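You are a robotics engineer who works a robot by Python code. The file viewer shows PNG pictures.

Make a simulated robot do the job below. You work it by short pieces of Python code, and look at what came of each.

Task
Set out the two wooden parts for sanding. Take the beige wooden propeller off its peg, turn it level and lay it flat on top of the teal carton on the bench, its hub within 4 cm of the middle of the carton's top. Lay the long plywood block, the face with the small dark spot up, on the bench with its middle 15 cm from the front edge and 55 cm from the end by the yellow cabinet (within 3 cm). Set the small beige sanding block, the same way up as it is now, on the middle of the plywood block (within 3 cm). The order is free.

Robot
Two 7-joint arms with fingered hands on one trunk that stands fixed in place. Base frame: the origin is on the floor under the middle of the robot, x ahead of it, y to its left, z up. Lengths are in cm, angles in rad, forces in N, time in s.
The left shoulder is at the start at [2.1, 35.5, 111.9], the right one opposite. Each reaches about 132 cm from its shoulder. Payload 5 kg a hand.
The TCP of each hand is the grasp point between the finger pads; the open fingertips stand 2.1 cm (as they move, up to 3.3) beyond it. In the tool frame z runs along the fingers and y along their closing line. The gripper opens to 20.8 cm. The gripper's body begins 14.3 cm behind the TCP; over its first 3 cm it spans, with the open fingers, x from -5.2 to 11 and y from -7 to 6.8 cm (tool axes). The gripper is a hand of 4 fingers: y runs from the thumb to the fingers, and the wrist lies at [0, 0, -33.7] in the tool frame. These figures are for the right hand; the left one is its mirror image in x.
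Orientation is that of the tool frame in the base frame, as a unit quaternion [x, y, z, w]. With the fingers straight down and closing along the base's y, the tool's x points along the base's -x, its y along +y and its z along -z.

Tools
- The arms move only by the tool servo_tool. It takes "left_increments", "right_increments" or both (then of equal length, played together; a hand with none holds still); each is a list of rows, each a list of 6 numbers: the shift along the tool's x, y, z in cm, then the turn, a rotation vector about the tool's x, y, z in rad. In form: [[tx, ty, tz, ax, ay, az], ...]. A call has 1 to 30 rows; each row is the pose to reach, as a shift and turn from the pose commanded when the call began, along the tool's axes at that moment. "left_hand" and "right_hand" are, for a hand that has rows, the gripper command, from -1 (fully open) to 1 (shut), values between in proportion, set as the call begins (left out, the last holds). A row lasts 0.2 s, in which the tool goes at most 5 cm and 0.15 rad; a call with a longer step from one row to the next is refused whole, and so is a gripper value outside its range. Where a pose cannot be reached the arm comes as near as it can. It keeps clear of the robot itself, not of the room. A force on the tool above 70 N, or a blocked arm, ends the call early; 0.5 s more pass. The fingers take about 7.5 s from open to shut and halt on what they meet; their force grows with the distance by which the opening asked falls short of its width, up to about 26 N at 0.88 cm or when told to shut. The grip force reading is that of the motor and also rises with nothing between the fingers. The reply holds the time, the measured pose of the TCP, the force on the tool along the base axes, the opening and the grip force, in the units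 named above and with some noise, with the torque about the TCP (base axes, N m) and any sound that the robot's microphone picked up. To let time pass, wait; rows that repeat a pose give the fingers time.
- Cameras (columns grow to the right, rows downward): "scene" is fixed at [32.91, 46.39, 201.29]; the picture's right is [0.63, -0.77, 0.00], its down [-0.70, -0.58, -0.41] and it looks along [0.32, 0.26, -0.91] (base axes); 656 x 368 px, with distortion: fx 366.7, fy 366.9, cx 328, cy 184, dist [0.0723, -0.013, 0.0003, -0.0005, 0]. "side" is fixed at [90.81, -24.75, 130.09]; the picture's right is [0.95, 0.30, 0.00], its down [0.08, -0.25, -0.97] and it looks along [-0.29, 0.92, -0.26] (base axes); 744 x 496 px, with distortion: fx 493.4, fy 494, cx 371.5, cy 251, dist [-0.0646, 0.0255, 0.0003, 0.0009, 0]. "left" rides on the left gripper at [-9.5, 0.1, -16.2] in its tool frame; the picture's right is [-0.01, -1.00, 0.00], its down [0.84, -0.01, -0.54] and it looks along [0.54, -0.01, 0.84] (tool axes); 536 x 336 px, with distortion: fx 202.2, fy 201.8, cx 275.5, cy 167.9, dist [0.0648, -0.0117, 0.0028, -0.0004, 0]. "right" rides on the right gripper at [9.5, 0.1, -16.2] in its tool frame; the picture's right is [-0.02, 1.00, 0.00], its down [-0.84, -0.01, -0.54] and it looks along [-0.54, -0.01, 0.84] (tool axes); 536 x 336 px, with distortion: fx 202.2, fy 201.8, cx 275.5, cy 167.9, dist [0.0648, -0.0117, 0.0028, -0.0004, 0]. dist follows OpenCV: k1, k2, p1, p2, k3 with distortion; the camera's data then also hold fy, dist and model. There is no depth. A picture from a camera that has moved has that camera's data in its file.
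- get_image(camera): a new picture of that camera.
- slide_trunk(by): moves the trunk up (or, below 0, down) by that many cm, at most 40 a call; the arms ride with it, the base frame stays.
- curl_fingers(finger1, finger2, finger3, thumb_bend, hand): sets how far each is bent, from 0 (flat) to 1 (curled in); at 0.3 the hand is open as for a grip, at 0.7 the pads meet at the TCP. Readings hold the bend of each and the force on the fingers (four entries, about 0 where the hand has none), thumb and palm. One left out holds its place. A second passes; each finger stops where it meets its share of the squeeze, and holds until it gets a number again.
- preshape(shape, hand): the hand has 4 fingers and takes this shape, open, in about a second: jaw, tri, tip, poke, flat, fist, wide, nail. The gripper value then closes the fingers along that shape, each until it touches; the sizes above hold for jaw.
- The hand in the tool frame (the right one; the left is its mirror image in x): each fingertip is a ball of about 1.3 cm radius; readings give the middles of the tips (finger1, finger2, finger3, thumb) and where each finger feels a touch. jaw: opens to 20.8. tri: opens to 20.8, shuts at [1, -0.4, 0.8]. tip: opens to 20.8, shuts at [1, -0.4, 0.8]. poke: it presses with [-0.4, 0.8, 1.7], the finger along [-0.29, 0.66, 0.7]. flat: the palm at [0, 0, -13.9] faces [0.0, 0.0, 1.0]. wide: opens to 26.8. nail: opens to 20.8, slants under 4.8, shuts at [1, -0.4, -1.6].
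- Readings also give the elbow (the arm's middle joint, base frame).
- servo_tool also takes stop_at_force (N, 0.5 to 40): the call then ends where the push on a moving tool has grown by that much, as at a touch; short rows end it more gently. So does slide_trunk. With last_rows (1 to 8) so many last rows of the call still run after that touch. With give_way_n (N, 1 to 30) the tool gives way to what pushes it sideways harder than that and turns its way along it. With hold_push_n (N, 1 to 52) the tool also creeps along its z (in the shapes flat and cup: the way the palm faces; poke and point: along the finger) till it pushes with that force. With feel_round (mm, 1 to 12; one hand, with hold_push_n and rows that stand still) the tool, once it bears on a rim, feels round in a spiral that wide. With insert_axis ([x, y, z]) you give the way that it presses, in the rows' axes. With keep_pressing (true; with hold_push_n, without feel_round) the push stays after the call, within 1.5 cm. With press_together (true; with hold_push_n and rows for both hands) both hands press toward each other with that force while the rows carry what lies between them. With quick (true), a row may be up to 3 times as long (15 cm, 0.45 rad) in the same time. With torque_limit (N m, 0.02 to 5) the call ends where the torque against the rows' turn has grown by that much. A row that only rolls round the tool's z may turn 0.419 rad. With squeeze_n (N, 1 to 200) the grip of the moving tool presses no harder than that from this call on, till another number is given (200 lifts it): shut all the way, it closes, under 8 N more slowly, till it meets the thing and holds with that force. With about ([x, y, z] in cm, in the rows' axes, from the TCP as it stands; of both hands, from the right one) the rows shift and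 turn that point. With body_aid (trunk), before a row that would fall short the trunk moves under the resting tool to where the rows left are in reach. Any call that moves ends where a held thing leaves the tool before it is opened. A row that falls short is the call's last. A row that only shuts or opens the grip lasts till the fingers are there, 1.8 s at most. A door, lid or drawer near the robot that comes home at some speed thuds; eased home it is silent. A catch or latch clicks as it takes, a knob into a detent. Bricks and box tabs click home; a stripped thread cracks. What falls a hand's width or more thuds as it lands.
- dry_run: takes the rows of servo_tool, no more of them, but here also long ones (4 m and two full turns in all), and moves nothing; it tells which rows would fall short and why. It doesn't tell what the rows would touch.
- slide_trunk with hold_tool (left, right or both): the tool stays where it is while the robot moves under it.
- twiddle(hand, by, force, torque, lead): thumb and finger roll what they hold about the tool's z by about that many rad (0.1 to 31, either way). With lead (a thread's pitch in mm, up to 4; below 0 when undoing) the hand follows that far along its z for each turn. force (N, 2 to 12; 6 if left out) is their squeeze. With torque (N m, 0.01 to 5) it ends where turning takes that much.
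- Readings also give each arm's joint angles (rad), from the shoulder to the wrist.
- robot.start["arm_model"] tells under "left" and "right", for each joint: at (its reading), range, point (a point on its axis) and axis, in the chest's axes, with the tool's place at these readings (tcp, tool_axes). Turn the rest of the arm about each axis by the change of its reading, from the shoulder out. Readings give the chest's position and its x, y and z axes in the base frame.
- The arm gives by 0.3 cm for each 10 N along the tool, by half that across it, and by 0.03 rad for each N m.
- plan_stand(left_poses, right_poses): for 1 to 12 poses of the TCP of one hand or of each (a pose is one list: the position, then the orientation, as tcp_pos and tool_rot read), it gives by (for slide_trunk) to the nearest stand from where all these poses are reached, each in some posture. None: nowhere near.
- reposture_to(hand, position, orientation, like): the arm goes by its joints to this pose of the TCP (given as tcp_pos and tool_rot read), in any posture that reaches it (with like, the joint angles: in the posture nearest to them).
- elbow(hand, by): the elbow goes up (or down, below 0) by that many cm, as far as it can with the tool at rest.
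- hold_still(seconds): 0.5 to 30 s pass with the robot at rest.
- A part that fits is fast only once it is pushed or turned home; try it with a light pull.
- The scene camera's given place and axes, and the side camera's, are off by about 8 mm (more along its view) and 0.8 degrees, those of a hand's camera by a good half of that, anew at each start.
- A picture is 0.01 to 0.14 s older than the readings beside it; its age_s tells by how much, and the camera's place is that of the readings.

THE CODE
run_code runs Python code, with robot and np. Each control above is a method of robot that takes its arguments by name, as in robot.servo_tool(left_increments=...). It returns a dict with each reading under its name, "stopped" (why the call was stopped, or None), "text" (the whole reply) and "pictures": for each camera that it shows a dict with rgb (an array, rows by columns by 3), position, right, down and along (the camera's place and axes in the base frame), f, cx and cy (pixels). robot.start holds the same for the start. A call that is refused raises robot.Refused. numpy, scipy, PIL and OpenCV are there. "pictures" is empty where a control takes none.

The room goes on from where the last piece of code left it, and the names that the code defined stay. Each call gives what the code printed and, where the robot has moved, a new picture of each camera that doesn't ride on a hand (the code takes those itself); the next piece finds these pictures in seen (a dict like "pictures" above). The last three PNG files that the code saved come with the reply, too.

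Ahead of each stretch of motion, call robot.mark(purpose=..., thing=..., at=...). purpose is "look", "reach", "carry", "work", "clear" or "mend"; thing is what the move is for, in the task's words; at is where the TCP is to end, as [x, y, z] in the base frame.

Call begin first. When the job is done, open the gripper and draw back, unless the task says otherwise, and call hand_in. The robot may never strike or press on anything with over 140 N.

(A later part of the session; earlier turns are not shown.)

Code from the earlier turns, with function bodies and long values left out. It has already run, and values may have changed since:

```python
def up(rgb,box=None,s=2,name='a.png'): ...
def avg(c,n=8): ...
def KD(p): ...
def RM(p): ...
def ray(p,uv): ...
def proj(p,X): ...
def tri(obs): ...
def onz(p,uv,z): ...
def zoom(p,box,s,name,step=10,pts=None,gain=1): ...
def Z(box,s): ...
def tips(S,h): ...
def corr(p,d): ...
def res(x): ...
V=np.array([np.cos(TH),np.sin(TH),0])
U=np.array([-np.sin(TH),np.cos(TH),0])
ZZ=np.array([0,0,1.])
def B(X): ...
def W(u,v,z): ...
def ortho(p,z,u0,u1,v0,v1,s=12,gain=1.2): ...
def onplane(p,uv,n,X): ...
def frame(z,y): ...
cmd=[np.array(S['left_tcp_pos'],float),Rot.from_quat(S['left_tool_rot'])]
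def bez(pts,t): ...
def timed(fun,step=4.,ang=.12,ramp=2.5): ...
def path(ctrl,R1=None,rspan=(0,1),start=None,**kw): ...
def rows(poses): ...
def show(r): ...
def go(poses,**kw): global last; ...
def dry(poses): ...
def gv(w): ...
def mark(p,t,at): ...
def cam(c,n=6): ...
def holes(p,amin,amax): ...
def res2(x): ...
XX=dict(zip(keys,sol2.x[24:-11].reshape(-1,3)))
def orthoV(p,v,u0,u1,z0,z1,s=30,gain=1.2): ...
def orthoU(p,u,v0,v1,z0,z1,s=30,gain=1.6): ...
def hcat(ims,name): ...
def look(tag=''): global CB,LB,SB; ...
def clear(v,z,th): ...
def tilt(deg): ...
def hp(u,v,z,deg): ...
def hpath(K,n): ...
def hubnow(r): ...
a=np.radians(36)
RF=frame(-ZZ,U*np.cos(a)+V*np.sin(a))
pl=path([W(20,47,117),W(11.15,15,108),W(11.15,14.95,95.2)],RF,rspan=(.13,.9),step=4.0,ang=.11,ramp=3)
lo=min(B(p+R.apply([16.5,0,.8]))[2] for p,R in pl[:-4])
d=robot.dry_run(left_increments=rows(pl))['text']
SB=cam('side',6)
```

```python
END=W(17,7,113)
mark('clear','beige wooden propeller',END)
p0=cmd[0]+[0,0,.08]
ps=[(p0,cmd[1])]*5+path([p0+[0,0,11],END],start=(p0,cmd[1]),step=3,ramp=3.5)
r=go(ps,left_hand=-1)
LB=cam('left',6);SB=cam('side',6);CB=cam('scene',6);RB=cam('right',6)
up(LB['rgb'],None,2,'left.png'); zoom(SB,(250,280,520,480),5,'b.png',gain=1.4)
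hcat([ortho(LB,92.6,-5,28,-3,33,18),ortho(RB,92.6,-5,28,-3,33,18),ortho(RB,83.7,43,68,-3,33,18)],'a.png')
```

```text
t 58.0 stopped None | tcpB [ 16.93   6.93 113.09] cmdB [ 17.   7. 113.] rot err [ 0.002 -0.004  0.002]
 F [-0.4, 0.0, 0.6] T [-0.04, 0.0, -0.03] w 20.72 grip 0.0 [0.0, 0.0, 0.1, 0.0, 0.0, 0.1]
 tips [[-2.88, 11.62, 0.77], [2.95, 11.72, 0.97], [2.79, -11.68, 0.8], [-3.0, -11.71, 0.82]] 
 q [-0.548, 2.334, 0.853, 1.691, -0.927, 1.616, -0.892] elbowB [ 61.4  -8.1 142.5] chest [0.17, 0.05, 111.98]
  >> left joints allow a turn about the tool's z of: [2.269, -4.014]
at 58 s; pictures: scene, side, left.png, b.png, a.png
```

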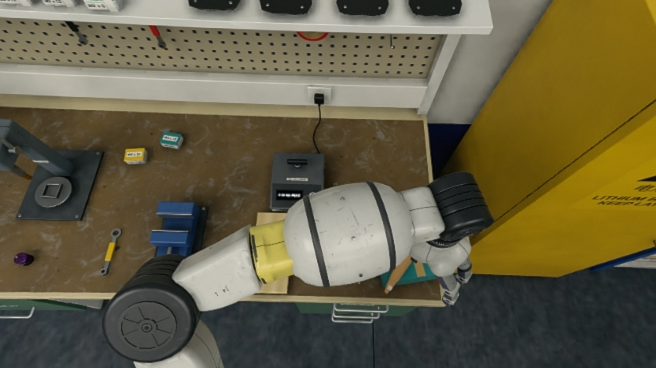

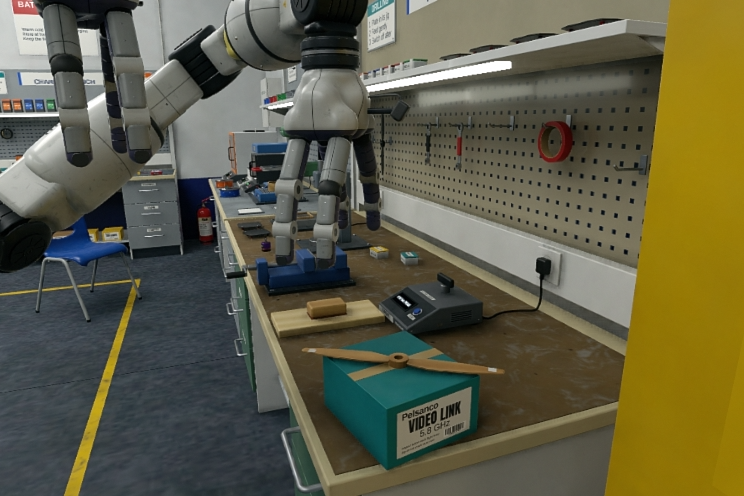

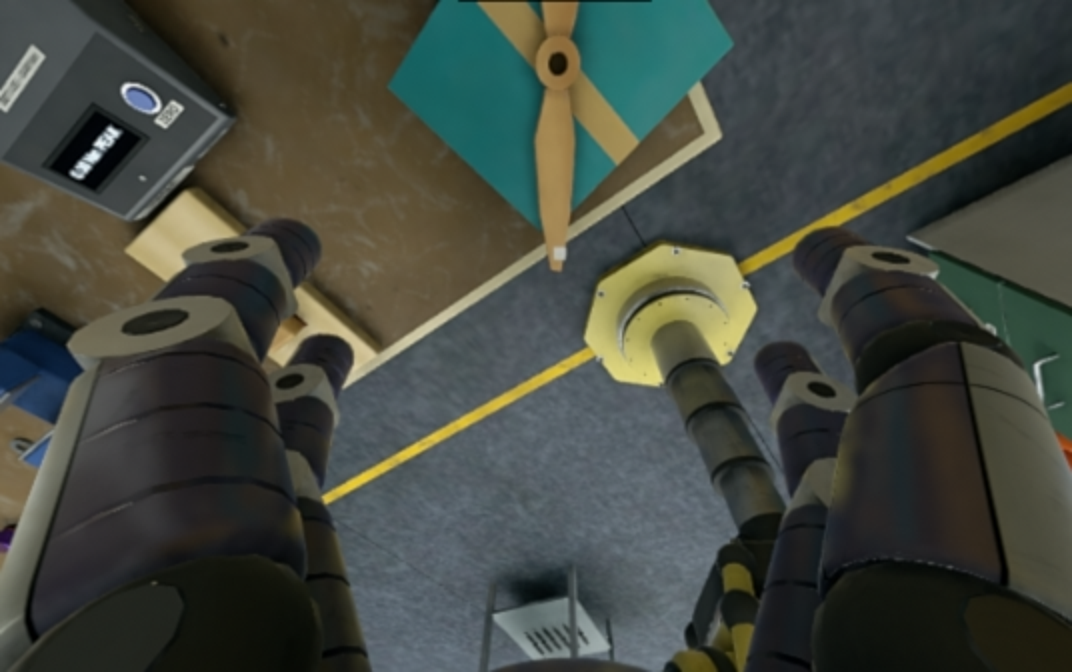

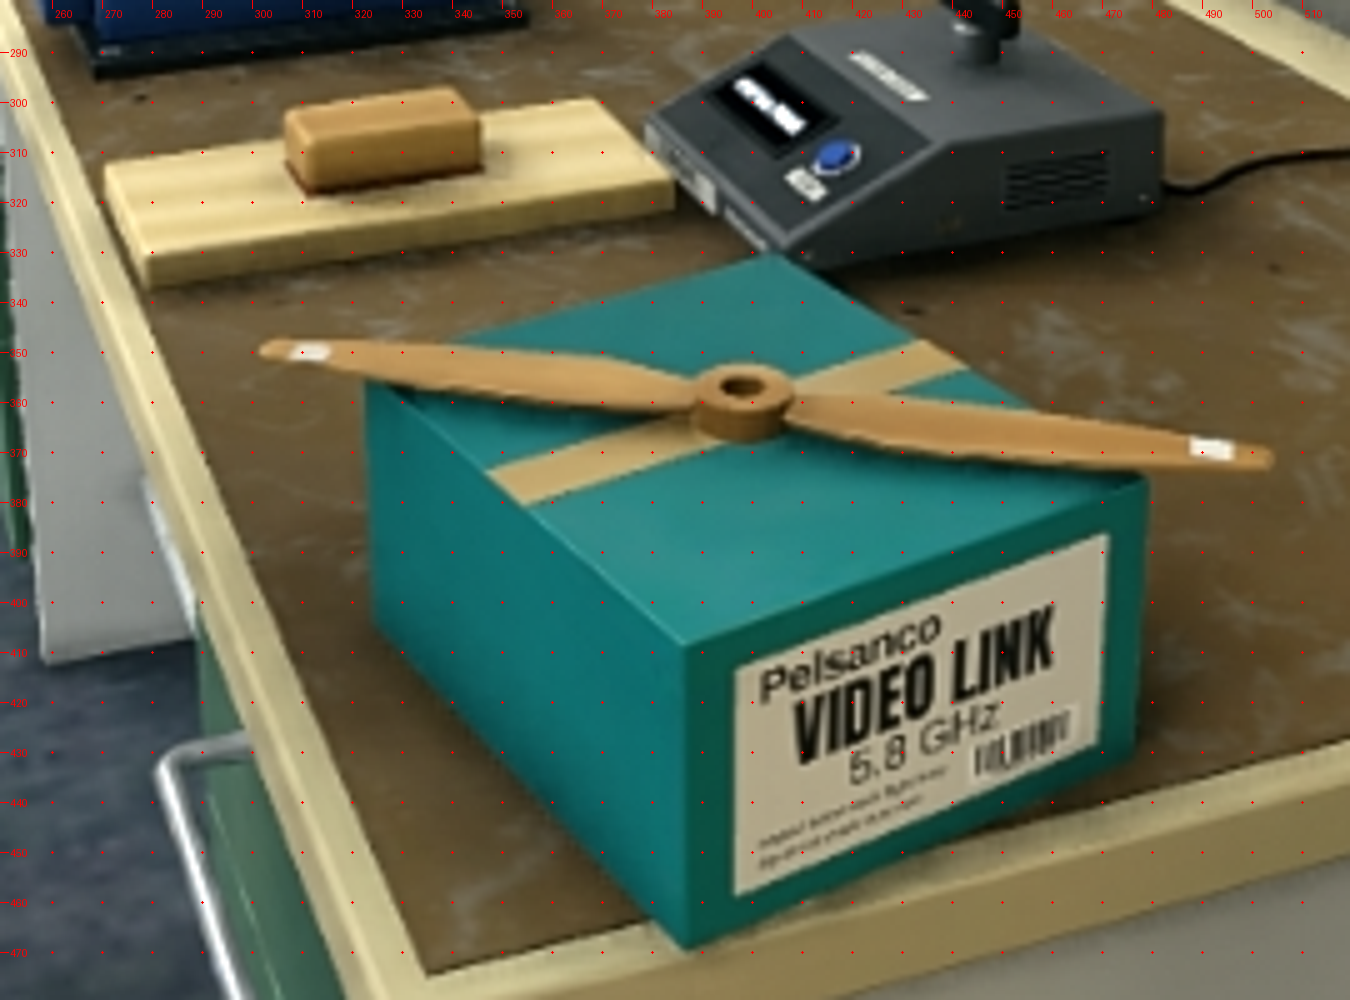

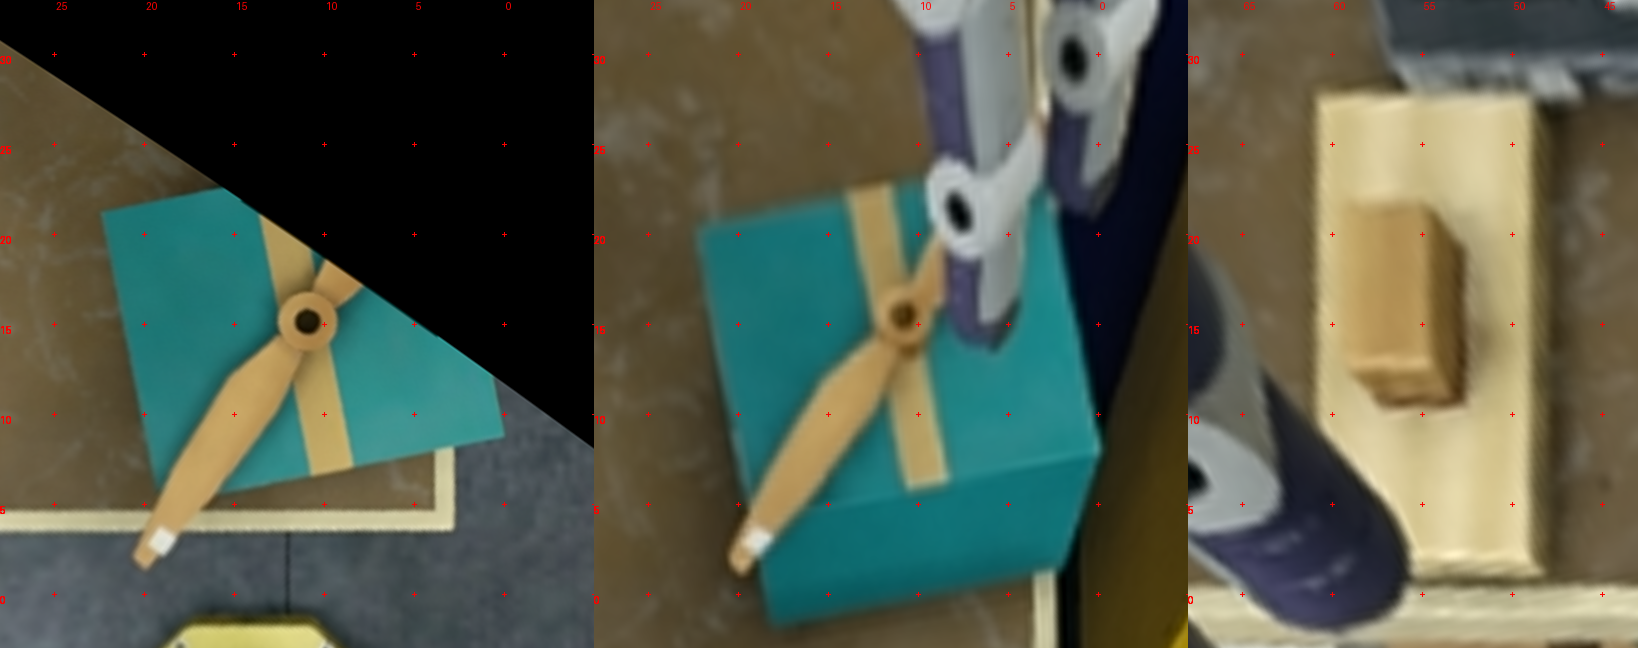

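Request:
hand_in()

```text
Handed in.
```

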